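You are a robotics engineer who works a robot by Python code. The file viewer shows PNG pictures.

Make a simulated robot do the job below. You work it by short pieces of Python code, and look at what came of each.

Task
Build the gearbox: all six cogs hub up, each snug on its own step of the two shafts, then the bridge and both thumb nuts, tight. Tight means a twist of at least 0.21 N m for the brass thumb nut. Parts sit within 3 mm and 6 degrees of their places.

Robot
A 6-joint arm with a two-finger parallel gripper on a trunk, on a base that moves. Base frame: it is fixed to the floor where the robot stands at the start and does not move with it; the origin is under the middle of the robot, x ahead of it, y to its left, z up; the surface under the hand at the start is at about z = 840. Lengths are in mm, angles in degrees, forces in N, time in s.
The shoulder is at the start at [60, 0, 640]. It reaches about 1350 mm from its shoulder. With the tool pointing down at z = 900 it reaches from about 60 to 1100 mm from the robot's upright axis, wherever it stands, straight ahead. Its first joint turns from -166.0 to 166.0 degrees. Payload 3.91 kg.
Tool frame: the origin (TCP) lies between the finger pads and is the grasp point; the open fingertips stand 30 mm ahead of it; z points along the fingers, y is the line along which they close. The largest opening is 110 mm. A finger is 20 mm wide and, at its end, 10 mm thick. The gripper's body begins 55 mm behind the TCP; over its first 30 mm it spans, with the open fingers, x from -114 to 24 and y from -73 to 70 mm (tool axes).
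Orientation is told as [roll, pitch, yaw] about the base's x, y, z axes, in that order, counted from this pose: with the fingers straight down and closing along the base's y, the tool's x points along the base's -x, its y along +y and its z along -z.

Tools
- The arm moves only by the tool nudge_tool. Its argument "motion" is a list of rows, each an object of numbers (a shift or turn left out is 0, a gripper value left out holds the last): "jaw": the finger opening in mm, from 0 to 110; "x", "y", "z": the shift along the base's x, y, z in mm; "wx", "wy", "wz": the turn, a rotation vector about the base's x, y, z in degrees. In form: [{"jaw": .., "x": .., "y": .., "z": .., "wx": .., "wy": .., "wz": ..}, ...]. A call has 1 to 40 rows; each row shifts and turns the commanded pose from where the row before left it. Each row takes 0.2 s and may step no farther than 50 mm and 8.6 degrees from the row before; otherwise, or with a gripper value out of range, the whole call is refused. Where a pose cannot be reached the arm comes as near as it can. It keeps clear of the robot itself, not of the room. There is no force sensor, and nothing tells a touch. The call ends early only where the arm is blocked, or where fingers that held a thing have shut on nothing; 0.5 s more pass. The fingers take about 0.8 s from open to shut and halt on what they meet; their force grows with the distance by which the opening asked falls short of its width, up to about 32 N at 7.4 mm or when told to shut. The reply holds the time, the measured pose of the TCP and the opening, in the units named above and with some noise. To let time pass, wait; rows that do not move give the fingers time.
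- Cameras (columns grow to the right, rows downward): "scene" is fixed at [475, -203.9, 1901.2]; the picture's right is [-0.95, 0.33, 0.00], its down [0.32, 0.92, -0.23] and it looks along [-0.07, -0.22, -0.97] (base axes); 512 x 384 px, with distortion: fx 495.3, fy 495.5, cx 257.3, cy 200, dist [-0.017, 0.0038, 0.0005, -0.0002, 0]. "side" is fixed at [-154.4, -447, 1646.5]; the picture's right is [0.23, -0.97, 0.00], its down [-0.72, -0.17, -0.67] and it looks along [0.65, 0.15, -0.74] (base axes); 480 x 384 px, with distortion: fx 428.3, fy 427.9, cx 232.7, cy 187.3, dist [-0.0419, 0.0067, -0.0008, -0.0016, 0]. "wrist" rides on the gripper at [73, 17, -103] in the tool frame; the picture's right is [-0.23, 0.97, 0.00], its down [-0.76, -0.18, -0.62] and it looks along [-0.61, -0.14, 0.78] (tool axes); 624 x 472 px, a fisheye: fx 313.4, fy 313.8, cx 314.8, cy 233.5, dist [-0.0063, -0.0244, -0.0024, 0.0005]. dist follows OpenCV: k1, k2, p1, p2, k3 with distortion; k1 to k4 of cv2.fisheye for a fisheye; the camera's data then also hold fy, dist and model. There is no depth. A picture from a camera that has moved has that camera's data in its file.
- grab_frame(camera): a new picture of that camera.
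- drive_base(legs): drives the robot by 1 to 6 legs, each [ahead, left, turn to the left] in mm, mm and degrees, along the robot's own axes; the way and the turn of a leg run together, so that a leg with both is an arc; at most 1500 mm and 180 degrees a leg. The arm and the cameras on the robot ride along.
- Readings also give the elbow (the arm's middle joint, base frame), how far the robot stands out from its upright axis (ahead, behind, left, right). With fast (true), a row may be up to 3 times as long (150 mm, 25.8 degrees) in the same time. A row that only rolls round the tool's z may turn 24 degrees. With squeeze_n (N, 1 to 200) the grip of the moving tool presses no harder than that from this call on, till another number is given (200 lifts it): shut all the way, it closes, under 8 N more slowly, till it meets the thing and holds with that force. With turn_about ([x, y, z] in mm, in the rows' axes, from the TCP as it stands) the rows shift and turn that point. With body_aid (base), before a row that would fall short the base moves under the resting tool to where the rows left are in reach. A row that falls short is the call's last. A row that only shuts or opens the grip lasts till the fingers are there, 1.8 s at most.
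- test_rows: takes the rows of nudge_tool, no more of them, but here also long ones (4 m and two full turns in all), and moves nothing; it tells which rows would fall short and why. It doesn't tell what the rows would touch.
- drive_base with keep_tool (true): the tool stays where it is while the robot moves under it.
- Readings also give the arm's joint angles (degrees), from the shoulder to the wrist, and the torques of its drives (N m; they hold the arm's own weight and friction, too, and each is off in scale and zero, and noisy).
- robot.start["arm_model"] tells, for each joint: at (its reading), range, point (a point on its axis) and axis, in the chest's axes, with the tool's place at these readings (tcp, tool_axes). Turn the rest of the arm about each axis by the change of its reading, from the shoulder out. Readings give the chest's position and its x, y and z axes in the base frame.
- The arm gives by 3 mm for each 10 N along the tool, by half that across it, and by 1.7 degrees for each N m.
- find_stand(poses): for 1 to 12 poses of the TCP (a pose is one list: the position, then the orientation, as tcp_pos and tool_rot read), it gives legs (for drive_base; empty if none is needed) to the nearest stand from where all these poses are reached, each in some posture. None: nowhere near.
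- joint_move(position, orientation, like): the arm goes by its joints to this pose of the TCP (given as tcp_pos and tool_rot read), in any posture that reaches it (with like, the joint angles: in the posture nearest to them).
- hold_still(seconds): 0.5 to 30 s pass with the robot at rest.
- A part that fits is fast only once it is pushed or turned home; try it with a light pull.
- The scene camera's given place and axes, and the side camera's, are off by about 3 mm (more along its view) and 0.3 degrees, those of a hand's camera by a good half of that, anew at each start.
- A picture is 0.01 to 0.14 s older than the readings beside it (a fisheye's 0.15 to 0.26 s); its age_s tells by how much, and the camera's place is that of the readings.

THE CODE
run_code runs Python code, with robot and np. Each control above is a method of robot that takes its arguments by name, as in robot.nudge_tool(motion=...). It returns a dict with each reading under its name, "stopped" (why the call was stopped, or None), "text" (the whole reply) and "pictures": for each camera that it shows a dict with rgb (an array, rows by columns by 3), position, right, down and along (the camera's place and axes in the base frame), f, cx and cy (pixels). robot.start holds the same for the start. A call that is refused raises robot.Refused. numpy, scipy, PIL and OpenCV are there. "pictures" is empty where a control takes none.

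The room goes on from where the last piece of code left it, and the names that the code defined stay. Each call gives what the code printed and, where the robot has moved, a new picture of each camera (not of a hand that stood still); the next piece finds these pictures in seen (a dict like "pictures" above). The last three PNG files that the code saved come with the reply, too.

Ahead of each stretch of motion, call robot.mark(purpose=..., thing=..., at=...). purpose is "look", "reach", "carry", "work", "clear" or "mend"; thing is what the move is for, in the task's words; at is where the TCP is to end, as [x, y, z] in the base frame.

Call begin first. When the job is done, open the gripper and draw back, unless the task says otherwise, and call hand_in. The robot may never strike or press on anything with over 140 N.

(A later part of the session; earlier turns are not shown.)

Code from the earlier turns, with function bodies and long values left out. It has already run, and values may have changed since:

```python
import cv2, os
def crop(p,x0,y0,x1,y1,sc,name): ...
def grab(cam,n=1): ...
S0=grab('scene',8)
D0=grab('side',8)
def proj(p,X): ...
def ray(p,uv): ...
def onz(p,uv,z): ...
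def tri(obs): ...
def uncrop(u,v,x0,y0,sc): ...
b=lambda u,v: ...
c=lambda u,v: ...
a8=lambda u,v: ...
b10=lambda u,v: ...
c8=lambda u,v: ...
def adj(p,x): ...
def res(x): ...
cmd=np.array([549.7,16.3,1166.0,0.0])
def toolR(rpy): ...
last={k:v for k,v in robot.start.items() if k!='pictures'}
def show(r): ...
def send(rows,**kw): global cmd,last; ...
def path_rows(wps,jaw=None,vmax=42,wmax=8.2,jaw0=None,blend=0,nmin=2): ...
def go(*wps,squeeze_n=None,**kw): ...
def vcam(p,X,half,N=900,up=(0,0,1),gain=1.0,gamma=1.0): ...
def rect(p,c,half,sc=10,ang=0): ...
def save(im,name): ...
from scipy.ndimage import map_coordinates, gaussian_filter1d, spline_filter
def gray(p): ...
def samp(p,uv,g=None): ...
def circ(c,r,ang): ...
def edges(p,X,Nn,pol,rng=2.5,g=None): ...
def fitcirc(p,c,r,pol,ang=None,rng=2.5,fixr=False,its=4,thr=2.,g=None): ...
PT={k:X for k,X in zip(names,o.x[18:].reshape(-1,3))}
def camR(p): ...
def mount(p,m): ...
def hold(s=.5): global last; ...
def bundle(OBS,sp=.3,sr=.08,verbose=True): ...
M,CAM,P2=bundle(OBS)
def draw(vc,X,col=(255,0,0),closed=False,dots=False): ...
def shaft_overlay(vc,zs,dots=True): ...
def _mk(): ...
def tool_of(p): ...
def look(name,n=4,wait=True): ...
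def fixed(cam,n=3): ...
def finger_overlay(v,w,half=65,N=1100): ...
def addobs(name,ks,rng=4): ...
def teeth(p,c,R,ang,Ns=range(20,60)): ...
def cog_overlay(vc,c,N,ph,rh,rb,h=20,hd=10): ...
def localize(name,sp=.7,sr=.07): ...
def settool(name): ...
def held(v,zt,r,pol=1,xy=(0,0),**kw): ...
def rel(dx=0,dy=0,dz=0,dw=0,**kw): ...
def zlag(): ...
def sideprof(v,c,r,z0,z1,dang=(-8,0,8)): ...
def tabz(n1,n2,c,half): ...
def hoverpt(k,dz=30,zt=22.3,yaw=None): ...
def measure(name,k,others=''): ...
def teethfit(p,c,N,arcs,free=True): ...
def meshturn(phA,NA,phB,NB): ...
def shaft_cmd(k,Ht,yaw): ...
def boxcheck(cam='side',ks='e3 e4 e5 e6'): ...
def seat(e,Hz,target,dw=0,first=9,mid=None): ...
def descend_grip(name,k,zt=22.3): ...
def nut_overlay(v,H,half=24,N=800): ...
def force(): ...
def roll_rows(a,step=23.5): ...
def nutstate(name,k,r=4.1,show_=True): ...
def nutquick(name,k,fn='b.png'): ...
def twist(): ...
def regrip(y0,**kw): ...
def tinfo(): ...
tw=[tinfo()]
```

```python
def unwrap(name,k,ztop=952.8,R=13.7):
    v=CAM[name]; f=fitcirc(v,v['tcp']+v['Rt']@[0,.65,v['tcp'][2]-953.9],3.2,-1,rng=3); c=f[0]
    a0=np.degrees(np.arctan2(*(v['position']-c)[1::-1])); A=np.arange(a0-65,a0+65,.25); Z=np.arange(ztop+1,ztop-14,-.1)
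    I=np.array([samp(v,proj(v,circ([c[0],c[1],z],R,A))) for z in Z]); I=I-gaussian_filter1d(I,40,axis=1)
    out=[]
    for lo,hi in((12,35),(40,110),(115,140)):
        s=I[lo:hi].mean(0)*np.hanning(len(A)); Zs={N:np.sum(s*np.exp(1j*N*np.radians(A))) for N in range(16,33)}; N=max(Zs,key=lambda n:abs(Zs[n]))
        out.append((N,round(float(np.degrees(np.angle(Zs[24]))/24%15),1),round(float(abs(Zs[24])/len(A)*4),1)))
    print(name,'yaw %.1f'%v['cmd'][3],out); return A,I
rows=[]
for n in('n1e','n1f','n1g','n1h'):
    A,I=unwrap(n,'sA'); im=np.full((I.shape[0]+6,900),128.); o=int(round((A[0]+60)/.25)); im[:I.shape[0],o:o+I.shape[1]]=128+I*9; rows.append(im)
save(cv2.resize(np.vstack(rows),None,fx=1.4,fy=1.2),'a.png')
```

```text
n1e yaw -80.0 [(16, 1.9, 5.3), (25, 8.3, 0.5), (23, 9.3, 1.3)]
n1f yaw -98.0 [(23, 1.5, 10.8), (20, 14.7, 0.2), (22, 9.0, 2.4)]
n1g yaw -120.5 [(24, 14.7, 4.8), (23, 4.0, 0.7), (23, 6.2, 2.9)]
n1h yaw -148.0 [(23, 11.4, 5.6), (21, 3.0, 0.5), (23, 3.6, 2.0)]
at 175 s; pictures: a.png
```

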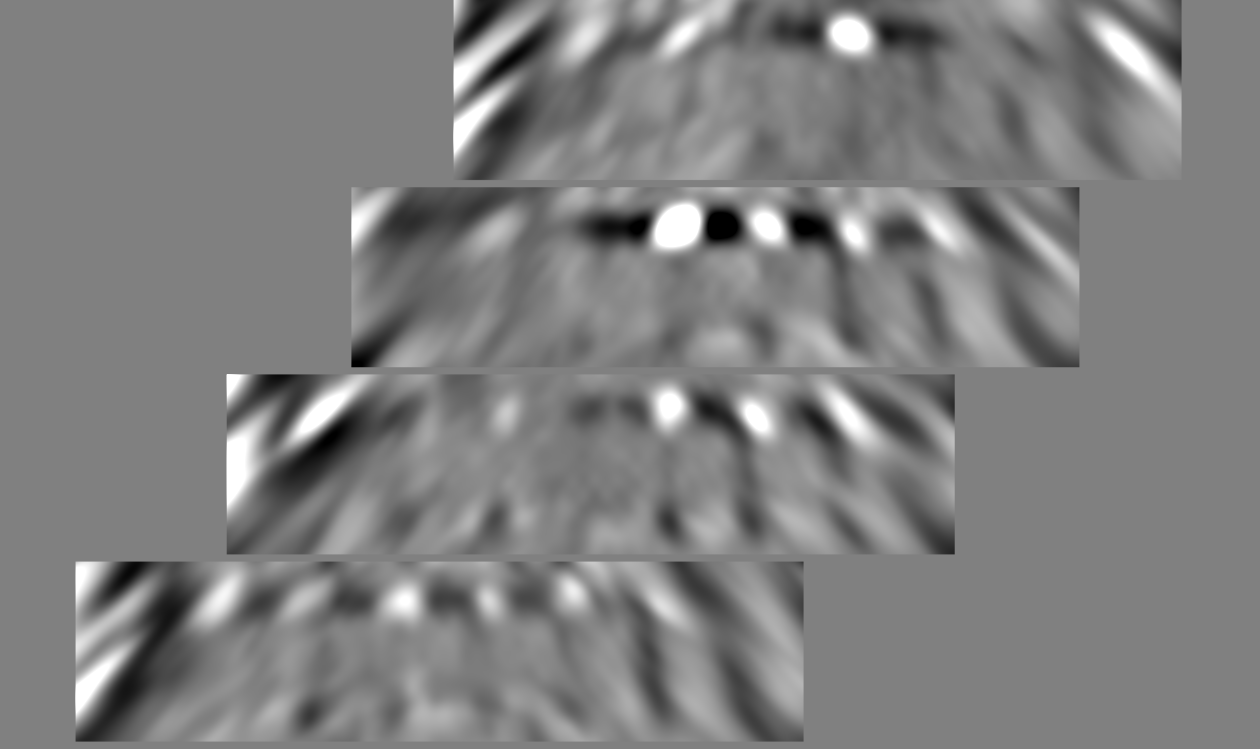

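```python
OFF=np.array([-.4,1.7,1.6]); h=hoverpt('n2',28,21.3,-15)
robot.mark(purpose='clear',thing='first thumb nut',at=[419.8,-302.3,1000])
r=send([{'jaw':44}])
robot.mark(purpose='reach',thing='second thumb nut',at=[644.7,-591.4,875.3])
r=go([cmd[0],cmd[1],1012,cmd[3]],[530,-445,1000,-82],h,blend=[22,70])
c_=measure('n21','n2')
if c_ is not None:
    descend_grip('n21','n2',21.3)
    v=look('n22',wait=False); zt=21.0; print(v['tcp'][2]-854.0); H,Ht=held(v,zt,4.1)
    Sx=fixed('scene'); crop(Sx,225,215,305,345,6,'a.png')
```

```text
t 175.7 tcp [420.2, -303.1, 973.5] rot [-0.1, -0.1, -147.9] w 43.9 | cmd [ 420.51 -304.46  971.45 -148.  ] d [-0.31  1.36  2.05] 
   q [40.1, -12.0, 0.0, 112.1, 0.0, 80.0, 107.9] tq [0.02, -17.72, -0.18, -21.79, 0.06, 0.1, -0.28] stop None
t 180.1 tcp [644.0, -591.9, 903.3] rot [0.2, -0.5, -15.0] w 43.9 | cmd [ 645.12 -593.12  901.71  -15.  ] d [-1.12  1.22  1.59] 
   q [45.5, 23.4, 0.0, 76.9, 0.4, 78.9, -30.6] tq [-2.59, -66.5, 0.06, -22.51, 0.19, -0.37, -0.25] stop None
t 180.6 tcp [644.3, -591.6, 903.2] rot [0.3, -0.6, -14.9] w 43.9 | cmd [ 645.12 -593.12  901.71  -15.  ] d [-0.82  1.52  1.49] 
   q [45.5, 23.4, 0.0, 77.0, 0.6, 78.9, -30.7] tq [-2.22, -66.58, -0.33, -22.58, 0.47, -0.87, -0.46] stop None
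n21 tcp by cam [ 644.36 -592.32  903.68] [  0.21  -0.65 -14.97] minus cmd [-0.77  0.79  1.97]
n2 [-0.45  0.06] r 4.12 sd 0.05 n 1.00
n21 delta [ 0.34 -0.02  0.15 -0.   -0.01  0.  ] rms 0.00 tcp [ 644.72 -592.35  903.84] minus cmd [-0.41  0.77  2.13] rot [  0.21  -0.66 -14.97]
to go [ -0.42   0.29 -28.53]
t 181.8 tcp [642.4, -591.3, 875.9] rot [0.0, -0.4, -14.8] w 43.9 | cmd [ 644.87 -592.94  873.18  -15.  ] d [-2.47  1.64  2.72] 
   q [45.5, 23.8, 0.0, 79.3, 0.3, 76.3, -30.7] tq [-1.46, -66.67, -0.19, -21.27, 0.3, -0.17, -0.3] stop None
t 182.4 tcp [642.5, -591.5, 875.6] rot [-0.1, -0.5, -14.8] w 26.4 | cmd [ 644.87 -592.94  873.18  -15.  ] d [-2.37  1.44  2.42] 
   q [45.5, 23.8, 0.0, 79.3, 0.2, 76.2, -30.7] tq [-0.87, -63.99, -0.37, -21.22, 0.04, -0.99, -0.3] stop None
n22 tcp by cam [ 644.15 -592.62  874.69] [ -0.1   -0.43 -14.95] minus cmd [-0.72  0.32  1.51]
20.68597797254324
held at [ 643.95 -591.84  853.69] in tool [ 0.56  0.74 20.99] r 4.13 sd 0.08 n 1.00
at 182 s; pictures: scene, wrist, side, a.png
```

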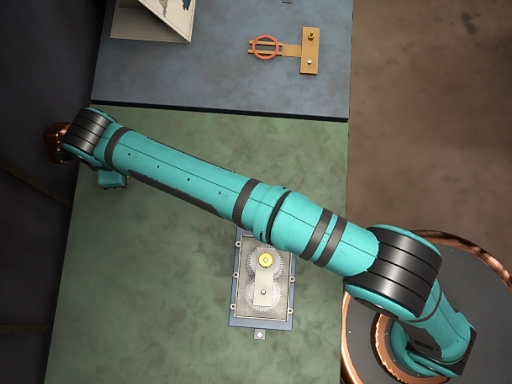

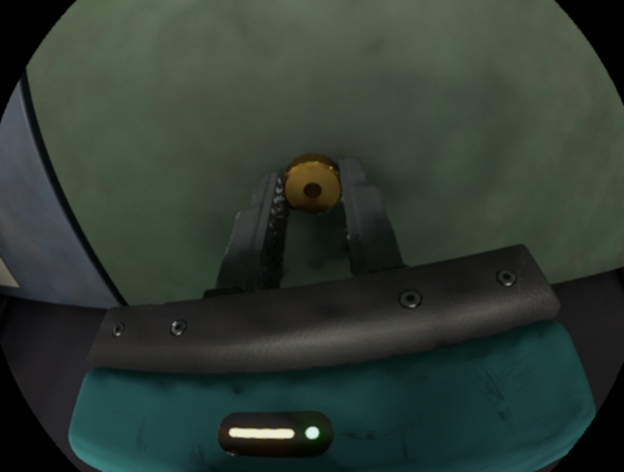

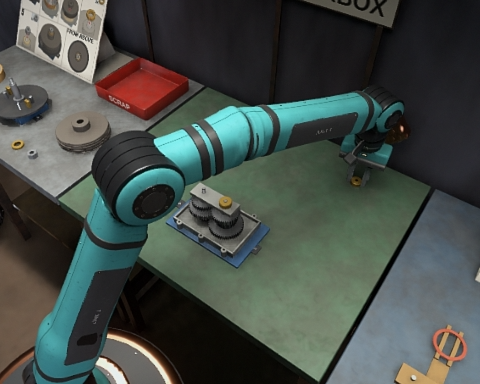

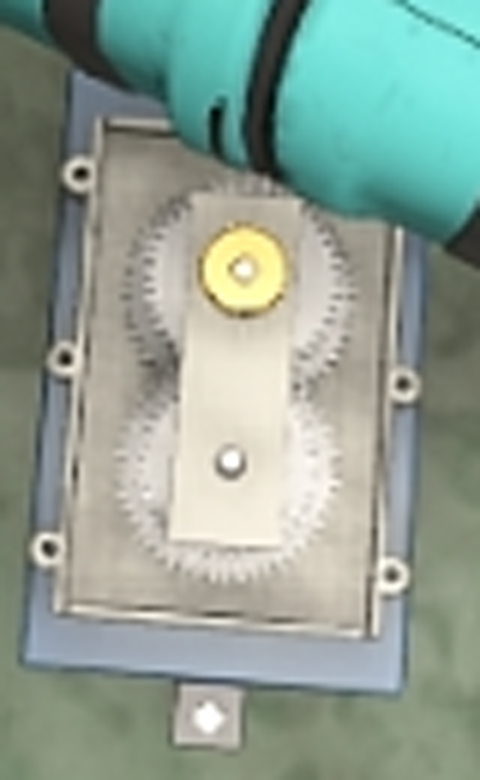

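```python
Dx=fixed('side'); nrm=np.array([.917,-.399,0])
for uv in((90,105),(68,235),(44,383)): X=onz(Sx,uv,842)[0]; print(X,X@nrm)
for uv in((207,87),(434,188)): X=onz(Dx,uv,842)[0]; print(X,X@nrm)
print('tcp',np.array(last['tcp_pos'])@nrm)
for z in(940,980,1020): X=onz(Sx,(44,140),z)[0]; print(X,X@nrm)
g=lambda p:(255*(p['f32']/255)**.55).astype(np.uint8)
crop(g(Sx),0,80,160,240,6,'a.png'); crop(g(Dx),310,60,470,220,6,'b.png')
save(np.hstack([cv2.resize(g(S0)[:,:130],None,fx=2.5,fy=2.5),cv2.resize(g(D0)[:,180:],None,fx=2.5,fy=2.5)]),'c.png')
```

```text
[ 677.3  -780.87  842.  ] 932.6549176172953
[ 798.87 -502.54  842.  ] 933.0779036094154
[ 919.28 -223.96  842.  ] 932.3446129736578
[ 967.47 -108.08  842.  ] 930.2889620668416
[ 672.93 -791.79  842.  ] 933.0052909088151
tcp 825.181
[ 767.34 -683.22  940.  ] 976.2544603544325
[ 755.   -663.18  980.  ] 956.9493339305951
[ 742.67 -643.15 1020.  ] 937.6442075067577
at 182 s; pictures: a.png, b.png, c.png
```

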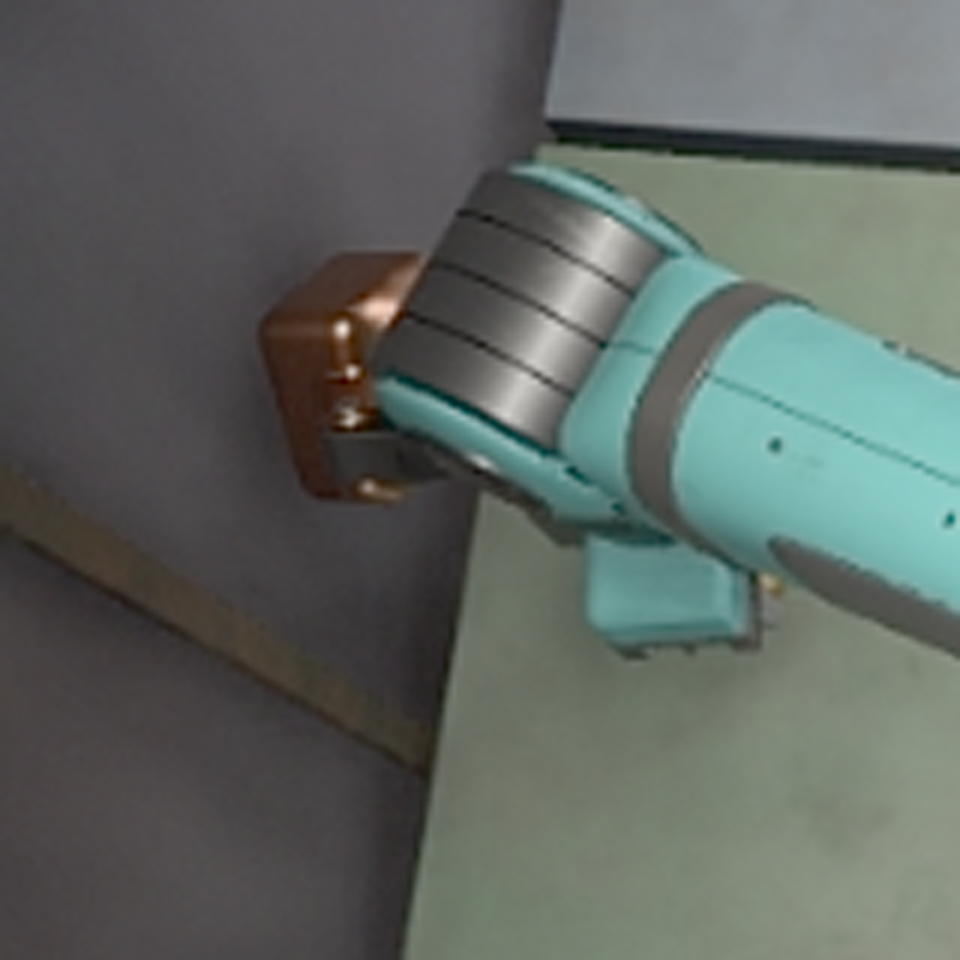

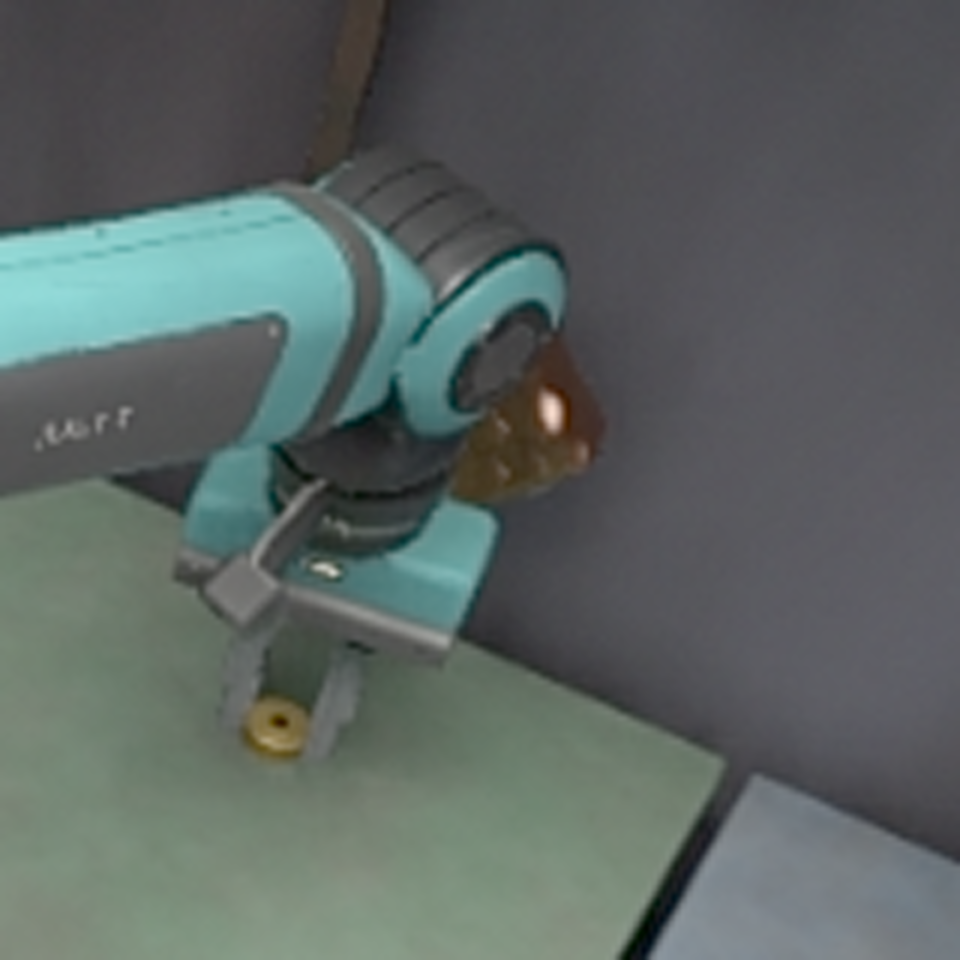

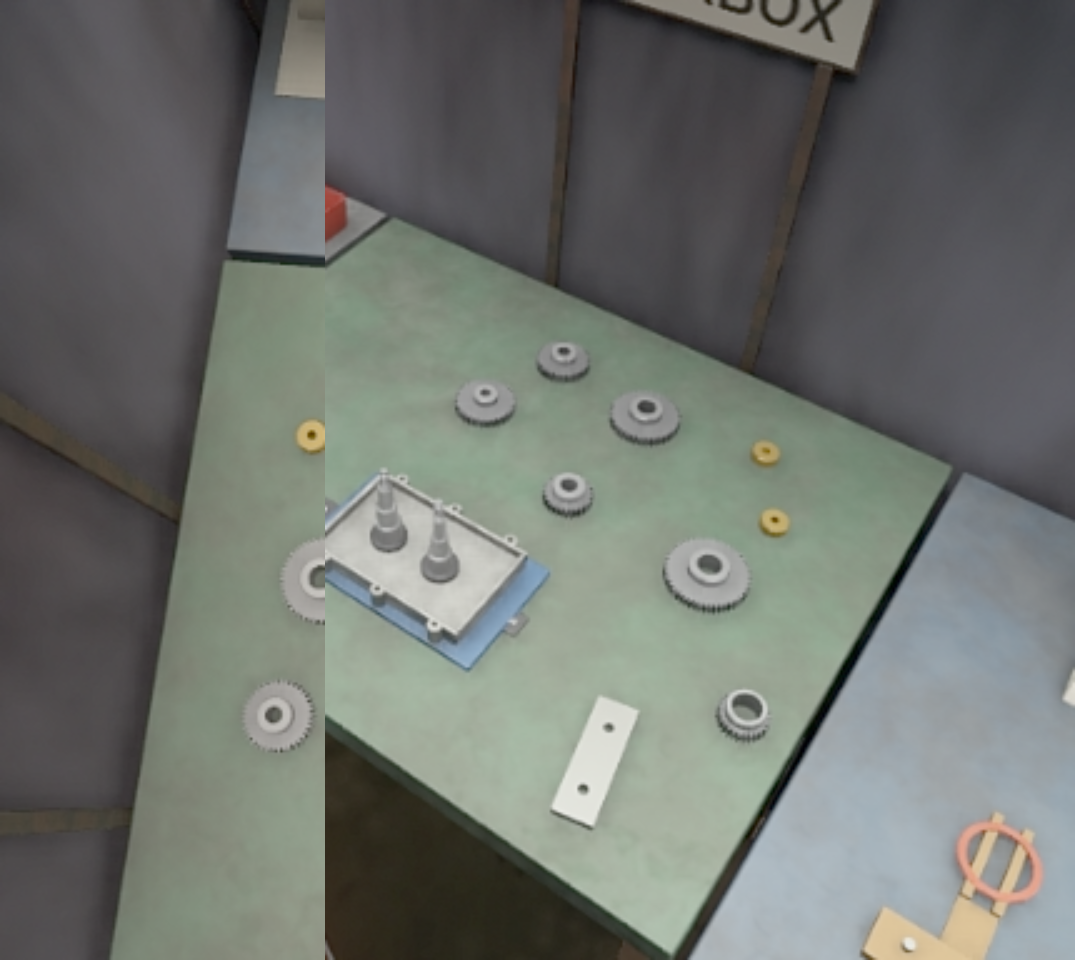

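```python
r1=ray(Sx,[(36,184)])[0]; r2=ray(Dx,[(365,87)])[0]; tt=np.linalg.solve(np.c_[r1[:2],-r2[:2]],(Dx['position']-Sx['position'])[:2]); Xp=Sx['position']+tt[0]*r1; print('post',Xp,Xp@nrm)
Xc=tri([(Sx,(43.2,135.5)),(Dx,(410.5,132))]); print('box corner',Xc,Xc[0]@nrm)
assert 25<last['grip_width']<31 and boxcheck('scene','e1 e2 e3 e6')
robot.mark(purpose='carry',thing='second thumb nut onto the thicker shaft',at=[443.7,-247.4,980])
yw=125.; OFFC=np.array([-.7,2.0]); xy=PT['sB'][:2]-OFFC-(toolR([0,0,yw])@[Ht[0],Ht[1]-.65,0])[:2]
r=go([cmd[0]-22,cmd[1]+14,935,cmd[3]+2],[535,-410,1014,60],[*xy,1010,yw],[*xy,989,yw],blend=[42,60,16])
v=look('n23'); addobs('n23','e1 e2 e3 e4 e5 e6'); v=localize('n23'); H,Ht=held(v,zt,4.1); print(PT['sB']-H)
save(vcam(v,PT['sB'],62,1000,gamma=.8)['rgb'],'a.png')
```

```text
post [ 781.36 -569.69 1006.18] 943.8148091768636
box corner (array([ 771.91, -705.9 ,  928.11]), [array([-1.46, -2.5 ]), array([-2.28,  0.72])]) 989.4941591076495
box [[0.0, 0.0], [0.1, 0.1], [0.1, 0.2], [-0.1, 0.2]]
t 186.9 tcp [442.9, -247.8, 991.6] rot [-0.1, -0.3, 125.2] w 26.4 | cmd [ 444.14 -248.88  989.    125.  ] d [-1.24  1.08  2.6 ] 
   q [33.0, -13.5, 0.0, 111.4, 0.2, 82.2, -158.2] tq [-0.03, -15.45, -0.21, -21.98, 0.28, 0.19, -0.33] stop None
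t 187.4 tcp [442.8, -247.9, 991.8] rot [-0.1, -0.3, 125.2] w 26.4 | cmd [ 444.14 -248.88  989.    125.  ] d [-1.34  0.98  2.8 ] 
   q [33.0, -13.5, 0.0, 111.4, 0.2, 82.2, -158.2] tq [-0.65, -15.3, -0.44, -22.04, 0.17, 0.02, -0.27] stop None
n23 tcp by cam [ 442.76 -247.15  991.72] [ -0.09  -0.23 125.07] minus cmd [-1.38  1.73  2.72]
e1 none
e2 [-0.94 -0.62] r 2.49 sd 0.05 n 1.00
e3 [-0.9  -0.67] r 2.40 sd 0.06 n 1.00
e4 [-0.92 -0.84] r 2.32 sd 0.07 n 1.00
e5 [-0.82 -0.76] r 2.24 sd 0.07 n 1.00
e6 [-0.28 -2.34] r 5.59 sd 0.46 n 0.48
n23 delta [ 0.77  0.57  0.04  0.03 -0.02 -0.04] rms 0.06 tcp [ 443.62 -246.51  991.78] minus cmd [-0.53  2.37  2.78] rot [ -0.13  -0.24 125.03]
held at [ 443.17 -247.19  970.78] in tool [ 0.39  0.81 21.  ] r 3.86 sd 0.17 n 0.87
[  0.52  -0.2  -16.91]
at 187 s; pictures: scene, wrist, side, a.png
```

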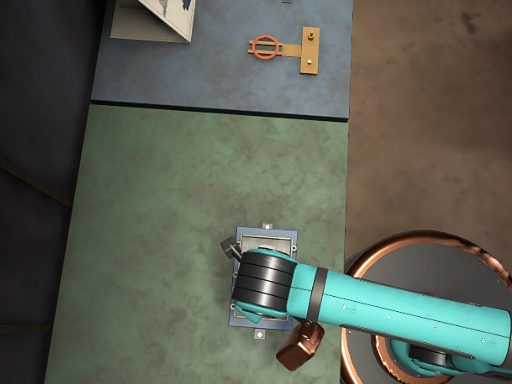

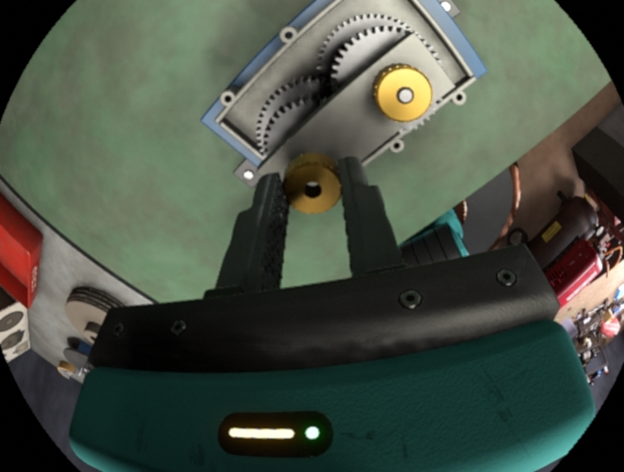

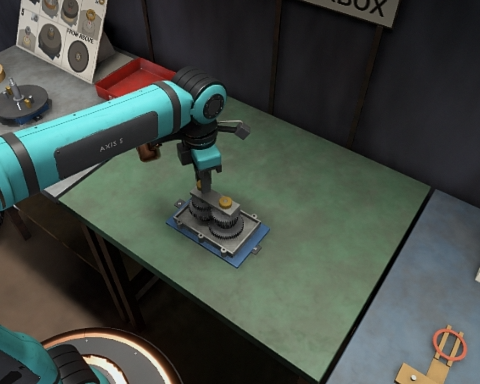

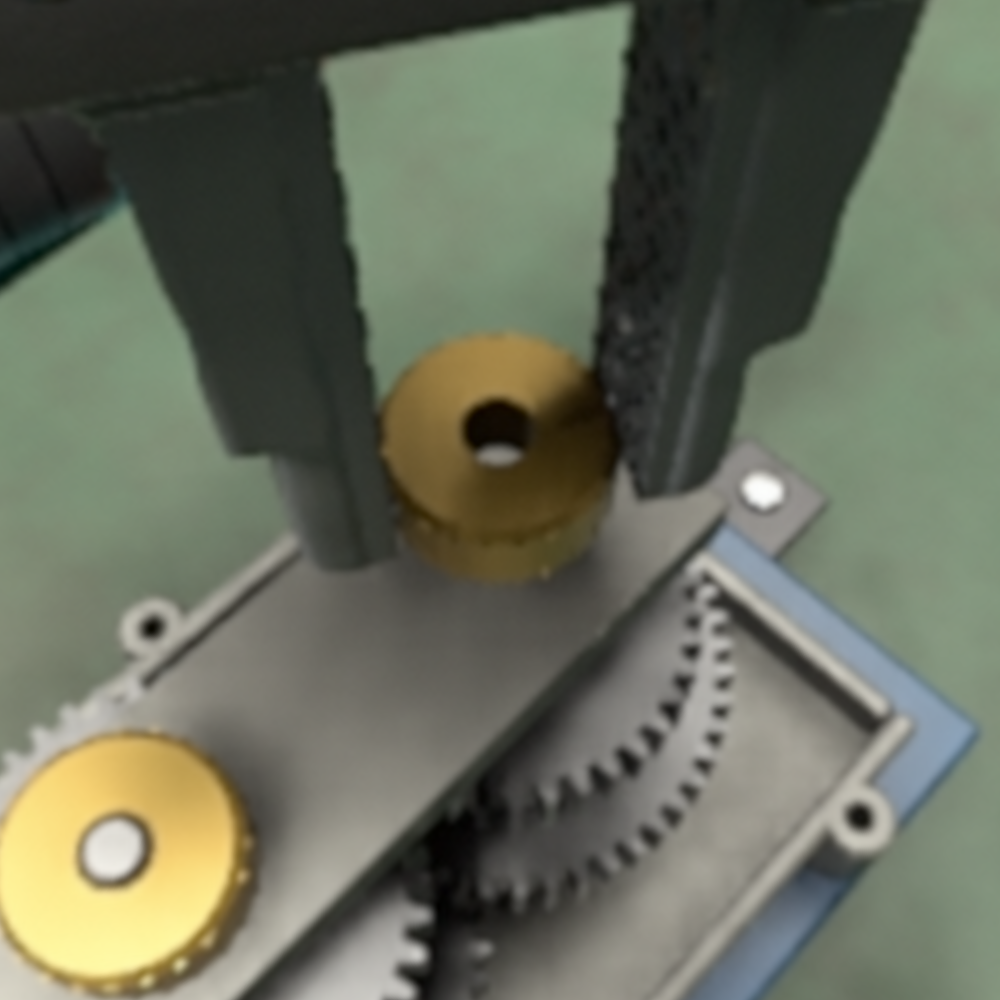

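```python
TQ0=-21.8
r=go(cmd+[.35,-.2,-2,0],cmd+[.35,-.2,-9,0],vmax=5,blend=1); print(force())
assert force()<3
r=rel(dz=-5,vmax=4); print(force())
v,H=nutstate('n24','sB')
if 1.5<force()<10 and H[2]<960:
    robot.mark(purpose='work',thing='second thumb nut',at=[443.7,-247.4,973])
    r=send([{'z':-.4,'wz':-6}]+roll_rows(-314))
    v,H=nutstate('n25','sB')
```

```text
t 188.4 tcp [442.8, -247.9, 982.1] rot [-0.1, -0.3, 125.2] w 26.4 | cmd [ 444.49 -249.08  980.    125.  ] d [-1.69  1.18  2.1 ] 
   q [33.0, -13.5, 0.0, 112.3, 0.2, 81.3, -158.2] tq [-0.88, -15.62, -0.27, -21.7, 0.16, -0.06, -0.3] stop None
0.2272727272727305
t 189.1 tcp [443.6, -247.6, 979.8] rot [-0.1, -0.2, 125.2] w 26.4 | cmd [ 444.49 -249.08  975.    125.  ] d [-0.89  1.48  4.8 ] 
   q [33.0, -13.4, 0.0, 112.5, 0.2, 81.0, -158.2] tq [-0.26, -12.37, -0.28, -18.59, 0.09, 0.26, -0.24] stop None
7.295454545454548
t 189.6 tcp [443.6, -247.6, 979.8] rot [-0.1, -0.2, 125.2] w 26.4 | cmd [ 444.49 -249.08  975.    125.  ] d [-0.89  1.48  4.8 ] 
   q [33.0, -13.4, 0.0, 112.5, 0.2, 80.9, -158.2] tq [-0.51, -12.66, -0.26, -18.66, 0.21, 0.05, -0.23] stop None
n24 tcp by cam [ 443.11 -247.19  980.79] [ -0.23  -0.18 125.08] minus cmd [-1.38  1.89  5.79]
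e2 e3 e4 e5 n24 delta [ 0.59  0.47 -0.83  0.   -0.01 -0.04] rms 0.07 tcp [ 443.76 -246.71  979.96] minus cmd [-0.73  2.38  4.96] rot [ -0.24  -0.17 125.04]
nut top by ray [ 443.6  -247.43  958.01] fit r 4.15 sd 0.08 n 0.73 by tcp 958.96 force 7.1
t 193.4 tcp [442.8, -246.4, 979.3] rot [0.1, -0.1, 165.3] w 26.4 | cmd [ 444.49 -249.08  974.6  -195.  ] d [-1.69  2.68  4.7 ] 
   q [32.8, -13.5, 0.0, 112.7, -0.1, 80.6, 162.0] tq [-0.75, -11.88, -0.18, -18.56, 0.05, 0.06, -0.35] stop None
t 193.9 tcp [442.8, -246.4, 979.3] rot [0.1, -0.1, 165.2] w 26.4 | cmd [ 444.49 -249.08  974.6  -195.  ] d [-1.69  2.68  4.7 ] 
   q [32.8, -13.5, 0.0, 112.7, -0.1, 80.6, 162.0] tq [-0.14, -11.65, -0.11, -18.51, 0.11, -0.05, -0.28] stop None
n25 tcp by cam [ 442.48 -247.92  977.7 ] [  0.14   0.13 165.11] minus cmd [-2.02  1.16  3.1 ]
e1 e2 e3 n25 delta [ 0.75  1.24  0.39  0.04 -0.03 -0.04] rms 0.07 tcp [ 443.29 -246.55  978.08] minus cmd [-1.2   2.53  3.48] rot [  0.09   0.14 165.07]
nut top by ray [ 443.63 -247.5   956.77] fit r 4.37 sd 0.18 n 0.77 by tcp 957.08 force 7.5
at 194 s; pictures: scene, wrist, side, a.png
```

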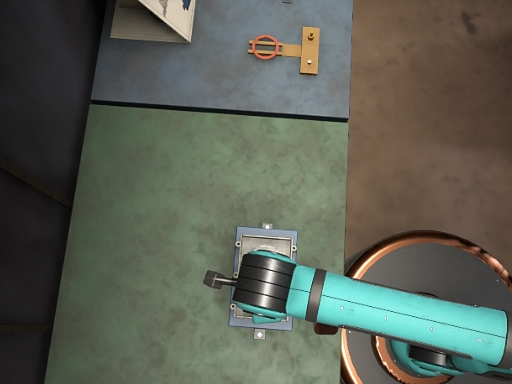

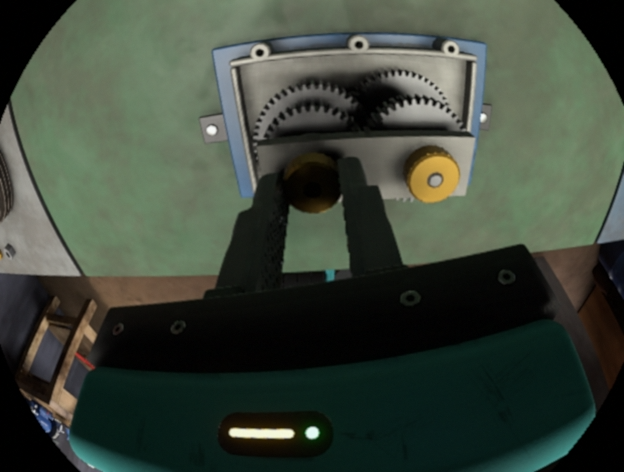

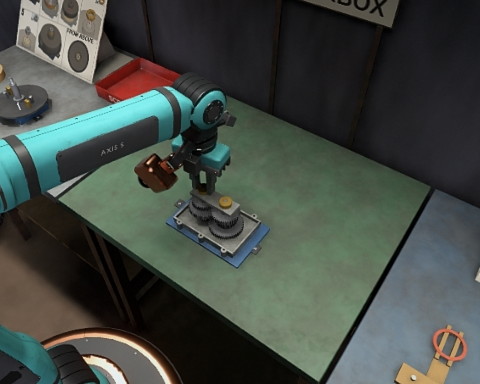

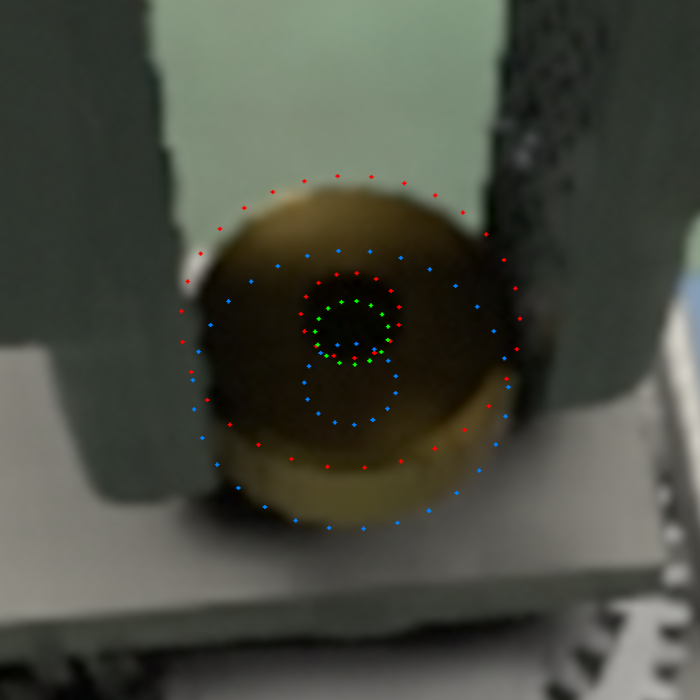

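```python
zt=20.7
for i in range(3):
    r=send(([{'z':1.5}] if i==0 else [])+[{'jaw':38}]+roll_rows(125-cmd[3])+[{'jaw':0}])
    nutquick('n26%d'%i,'sB')
    r=send([{'z':-1.15,'wz':-6}]+roll_rows(-314)+[{}]); print(tinfo(),force())
    if twist()>.17: break
v,H=nutstate('n27','sB'); print(tinfo())
```

```text
t 198.3 tcp [442.8, -247.5, 977.1] rot [-0.1, -0.3, 124.9] w 26.6 | cmd [ 444.49 -249.08  976.1   125.  ] d [-1.69  1.58  1.  ] 
   q [33.0, -13.4, 0.0, 112.8, 0.2, 80.7, -157.9] tq [-0.45, -14.21, -0.31, -21.58, -0.18, 0.14, -0.23] stop None
n260 tcp by cam [ 443.75 -246.76  978.5 ] [ -0.26  -0.1  124.83] minus cmd [-0.75  2.32  2.4 ]
e2 e3 e4 e5 n260 delta [-0.08  0.23 -0.43 -0.    0.02 -0.04] rms 0.06 tcp [ 443.67 -246.51  978.08] minus cmd [-0.82  2.57  1.98] rot [ -0.24  -0.11 124.78]
side [(937.3, -1.9), (944.8, -3.0), (955.7, -2.5), (959.1, 6.5), (961.4, -1.7)]
t 202.0 tcp [444.0, -246.5, 977.0] rot [-0.1, -0.2, 164.8] w 26.5 | cmd [ 444.49 -249.08  974.95 -195.  ] d [-0.49  2.58  2.05] 
   q [32.9, -13.4, 0.0, 112.8, 0.1, 80.7, 162.2] tq [-0.16, -14.65, -0.14, -21.72, 0.16, -0.04, -0.33] stop None
(-0.03, -0.2, 26.5) 0.18181818181818601
t 206.4 tcp [444.1, -246.3, 977.5] rot [0.2, -0.2, 125.2] w 26.9 | cmd [ 444.49 -249.08  974.95  125.  ] d [-0.39  2.78  2.55] 
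   q [32.8, -13.4, 0.0, 112.8, -0.1, 80.7, -158.0] tq [-0.89, -14.38, -0.32, -21.69, 0.19, -0.33, -0.25] stop None
n261 tcp by cam [ 442.84 -247.51  977.63] [  0.25  -0.   125.2 ] minus cmd [-1.65  1.57  2.68]
e2 e3 e4 e5 n261 delta [ 0.88  1.32 -0.43  0.05 -0.03 -0.1 ] rms 0.06 tcp [ 443.89 -246.05  977.24] minus cmd [-0.6   3.03  2.29] rot [  0.2   -0.02 125.1 ]
side [(936.9, -1.7), (939.3, -1.6), (944.9, -3.7), (957.8, 2.4), (961.3, -1.6)]
t 210.1 tcp [443.3, -247.2, 976.3] rot [0.2, 0.0, 164.9] w 26.9 | cmd [ 444.49 -249.08  973.8  -195.  ] d [-1.19  1.88  2.5 ] 
   q [32.8, -13.5, 0.0, 113.0, -0.2, 80.4, 162.3] tq [-0.26, -14.96, -0.32, -21.67, 0.01, -0.07, -0.26] stop None
(0.04, -0.1, 26.9) 0.2954545454545432
t 214.5 tcp [443.8, -246.3, 975.4] rot [0.0, -0.3, 124.7] w 26.5 | cmd [ 444.49 -249.08  973.8   125.  ] d [-0.69  2.78  1.6 ] 
   q [33.0, -13.3, 0.0, 112.9, 0.1, 80.6, -157.8] tq [0.07, -15.95, -0.32, -21.42, 0.03, -0.08, -0.24] stop None
n262 tcp by cam [ 442.91 -247.71  977.17] [ -0.09  -0.19 124.66] minus cmd [-1.58  1.37  3.37]
e2 e3 e4 e5 n262 delta [ 0.87  0.97 -1.29  0.03 -0.04  0.04] rms 0.10 tcp [ 443.81 -246.71  975.89] minus cmd [-0.69  2.38  2.09] rot [ -0.14  -0.19 124.69]
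side [(944.0, -6.9), (953.8, -4.3), (956.8, 9.7), (960.3, -2.9)]
t 218.5 tcp [443.5, -247.7, 974.1] rot [0.1, -0.1, 165.0] w 26.5 | cmd [ 444.49 -249.08  972.65 -195.  ] d [-0.99  1.38  1.45] 
   q [32.8, -13.5, 0.0, 113.1, -0.1, 80.2, 162.2] tq [-0.61, -16.93, -0.24, -23.17, -0.06, 0.06, -0.23] stop None
(0.07, 0.0, 26.5) -3.113636363636366
t 219.0 tcp [443.5, -247.7, 974.1] rot [0.2, -0.1, 165.0] w 26.5 | cmd [ 444.49 -249.08  972.65 -195.  ] d [-0.99  1.38  1.45] 
   q [32.8, -13.5, 0.0, 113.1, -0.2, 80.2, 162.2] tq [-0.14, -17.0, -0.23, -22.99, -0.23, -0.08, -0.36] stop None
n27 tcp by cam [ 442.   -247.92  974.98] [  0.2    0.05 164.97] minus cmd [-2.49  1.17  2.33]
e1 e2 e3 n27 delta [ 1.26  1.29 -0.73  0.05 -0.05 -0.02] rms 0.06 tcp [ 443.36 -246.51  974.22] minus cmd [-1.13  2.57  1.57] rot [  0.14   0.08 164.95]
nut top by ray [ 443.72 -247.34  953.9 ] fit r 4.32 sd 0.21 n 0.55 by tcp 953.52 force -2.7
(-0.06, 0.0, 26.5)
at 219 s; pictures: scene, wrist, side, b.png, a.png
```

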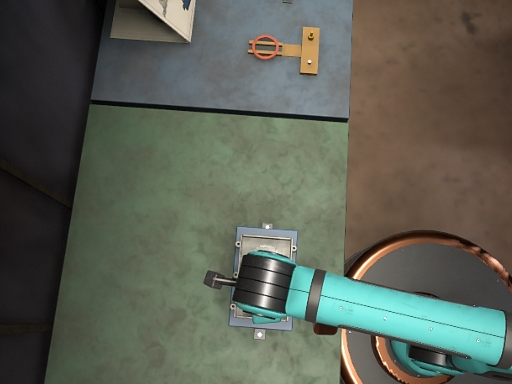

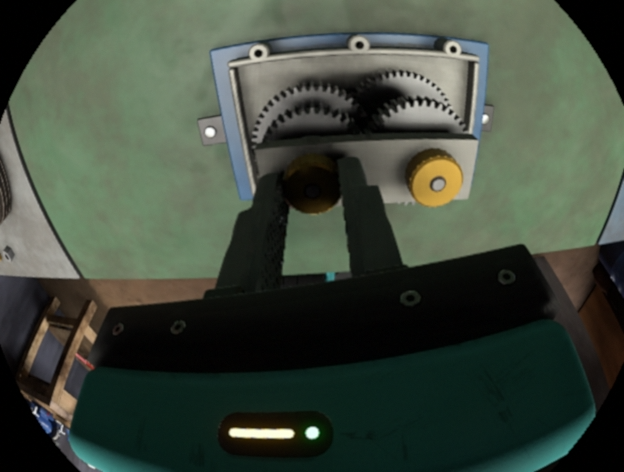

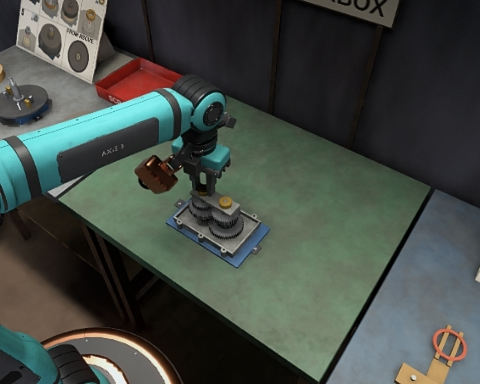

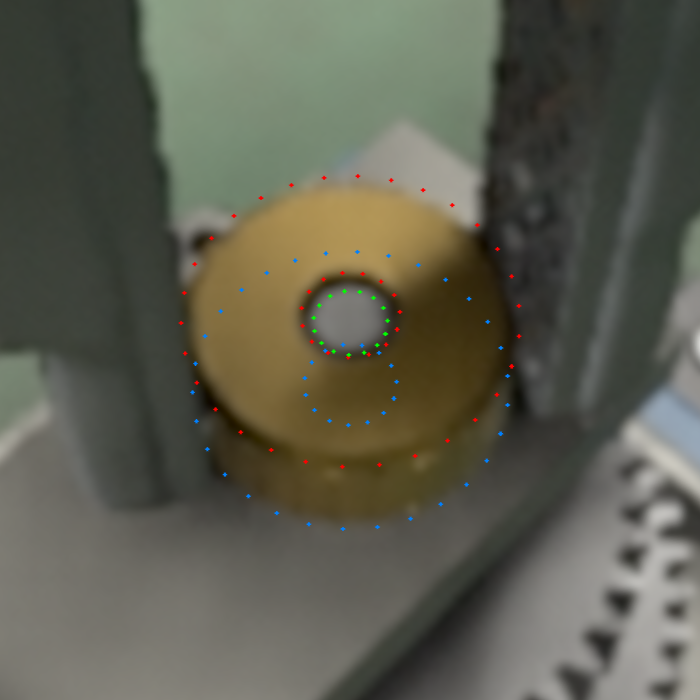

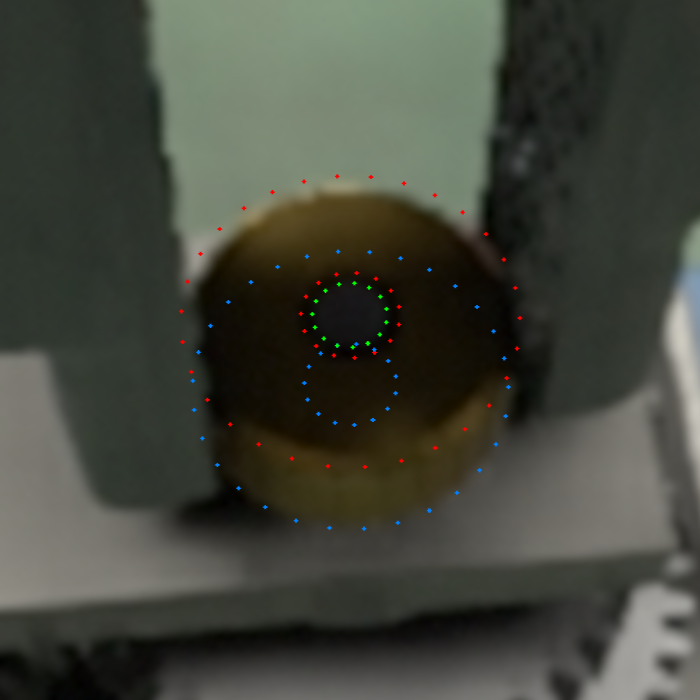

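```python
r=send([{'jaw':38},{'z':-.5,'wz':6}]+roll_rows(119-cmd[3])+[{'jaw':0}])
tw=[]
for a in(190,45,45):
    r=send([{'z':-a/360*1.2,'wz':-6}]+roll_rows(-(a-6),23.5 if a>100 else 12)+[{}]); tw.append(tinfo()); print(tw,force())
    if twist()>.17 or (twist()>.1 and tw[-1][1]>.35): break
v,H=nutstate('n28','sB'); print(tinfo(),sideprof(v,PT['sB'],13.7,936,962)); unwrap('n28','sB');
```

```text
t 223.5 tcp [443.4, -247.8, 973.8] rot [0.0, 0.1, 124.9] w 26.9 | cmd [ 444.49 -249.08  972.15  125.  ] d [-1.09  1.28  1.65] 
   q [32.8, -13.5, 0.0, 113.2, 0.0, 80.2, -157.8] tq [-1.93, -15.84, -0.25, -20.92, 0.75, 0.21, -0.2] stop None
t 226.1 tcp [443.2, -247.3, 974.5] rot [0.1, 0.0, -64.6] w 27.0 | cmd [ 444.49 -249.08  971.52  -65.  ] d [-1.29  1.78  2.98] 
   q [33.0, -13.4, 0.0, 113.2, 0.1, 80.2, 31.5] tq [0.25, -14.82, -0.2, -21.97, -0.04, -0.2, -0.02] stop None
[(0.28, 0.4, 27.0)] -0.3863636363636322
t 226.6 tcp [443.2, -247.3, 974.5] rot [0.1, 0.1, -64.7] w 27.0 | cmd [ 444.49 -249.08  971.52  -65.  ] d [-1.29  1.78  2.98] 
   q [33.0, -13.4, 0.0, 113.2, 0.2, 80.2, 31.7] tq [-0.34, -15.48, -0.31, -21.72, -0.14, -0.26, -0.43] stop None
n28 tcp by cam [ 442.72 -247.29  973.72] [  0.17   0.11 -64.77] minus cmd [-1.77  1.8   2.2 ]
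e3 e4 e5 e6 n28 delta [ 0.35 -0.82 -0.25 -0.03 -0.    0.05] rms 0.03 tcp [ 443.14 -248.14  973.5 ] minus cmd [-1.35  0.94  1.98] rot [  0.16   0.08 -64.73]
nut top by ray [ 443.52 -247.43  952.98] fit r 4.36 sd 0.08 n 1.00 by tcp 952.80 force 0.2
(-0.13, 0.3, 27.0) [(941.3, -17.0), (944.1, 1.6), (949.8, 11.2), (951.7, -4.6), (954.3, 8.6)]
n28 yaw -65.0 [(24, 0.8, 5.7), (25, 7.6, 0.8), (23, 8.6, 2.6)]
at 227 s; pictures: scene, wrist, side, a.png
```

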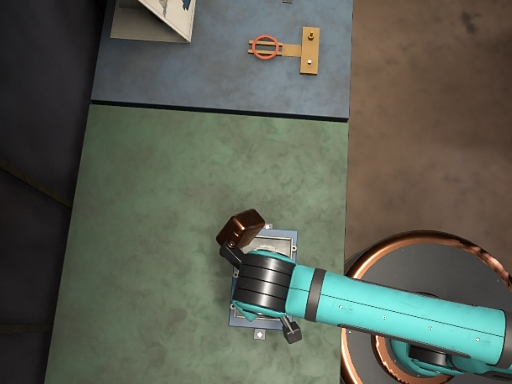

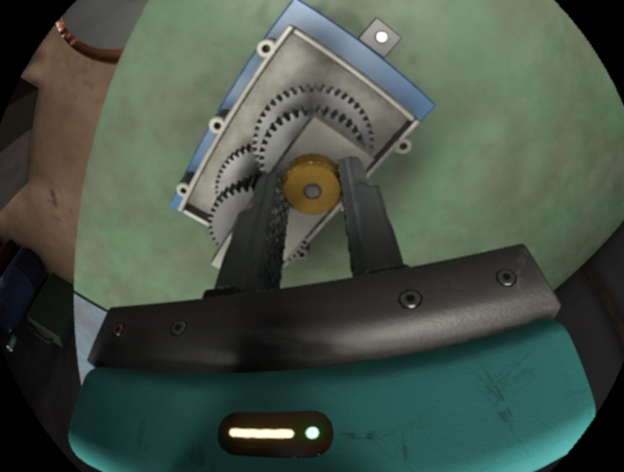

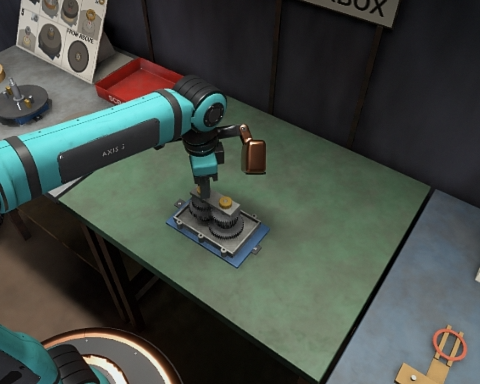

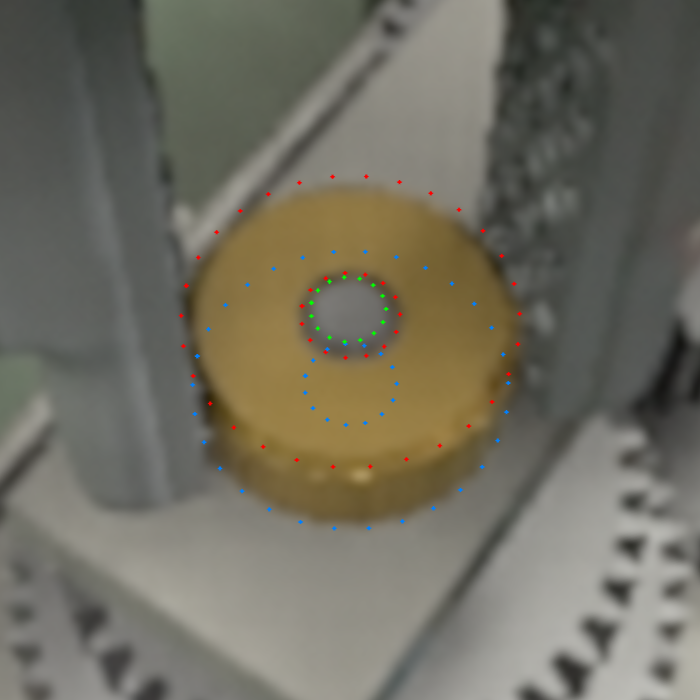

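```python
tw=[]
for i in range(3):
    r=send([{'wz':-3},{'wz':-3},{'wz':-1.5}]); tw.append(tinfo())
v=look('n29'); tw.append(tinfo()); print(tw)
rows=[]
for n in('n28','n29'):
    A,I=unwrap(n,'sB'); im=np.full((I.shape[0]+6,1000),128.); o=int(round((A[0]+60)/.25)); im[:I.shape[0],o:o+I.shape[1]]=128+I*9; rows.append(im)
save(cv2.resize(np.vstack(rows),None,fx=1.2,fy=1.2),'a.png')
```

```text
t 227.6 tcp [443.4, -247.7, 974.6] rot [0.0, 0.1, -72.4] w 26.3 | cmd [ 444.49 -249.08  971.52  -72.5 ] d [-1.09  1.38  3.08] 
   q [33.0, -13.4, 0.0, 113.1, 0.2, 80.3, 39.2] tq [0.23, -16.87, -0.45, -23.21, 0.08, -0.21, -0.1] stop None
t 228.5 tcp [443.4, -247.7, 974.7] rot [-0.1, 0.3, -79.2] w 26.3 | cmd [ 444.49 -249.08  971.52  -80.  ] d [-1.09  1.38  3.18] 
   q [33.0, -13.3, 0.0, 113.1, 0.2, 80.4, 46.1] tq [0.24, -14.76, -0.04, -21.97, 0.11, -0.21, 0.34] stop None
t 229.4 tcp [443.3, -247.3, 974.6] rot [0.1, 0.0, -87.1] w 26.7 | cmd [ 444.49 -249.08  971.52  -87.5 ] d [-1.19  1.78  3.08] 
   q [32.9, -13.4, 0.0, 113.2, -0.1, 80.1, 54.1] tq [0.35, -15.88, -0.22, -21.39, -0.05, -0.48, 0.09] stop None
t 229.9 tcp [443.3, -247.3, 974.6] rot [0.1, 0.0, -87.2] w 26.7 | cmd [ 444.49 -249.08  971.52  -87.5 ] d [-1.19  1.78  3.08] 
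   q [32.9, -13.4, 0.0, 113.2, -0.1, 80.1, 54.2] tq [0.03, -14.46, -0.32, -22.01, -0.13, -0.16, 0.13] stop None
n29 tcp by cam [ 443.95 -247.43  973.8 ] [  0.01  -0.15 -87.17] minus cmd [-0.54  1.66  2.28]
[(0.2, 0.1, 26.3), (0.64, 0.8, 26.3), (0.39, 0.4, 26.7), (0.43, 0.3, 26.7)]
n28 yaw -65.0 [(24, 0.8, 5.7), (25, 7.6, 0.8), (23, 8.6, 2.6)]
n29 yaw -87.5 [(23, 0.1, 12.9), (17, 6.1, 0.4), (22, 7.6, 1.8)]
at 230 s; pictures: scene, wrist, side, a.png
```

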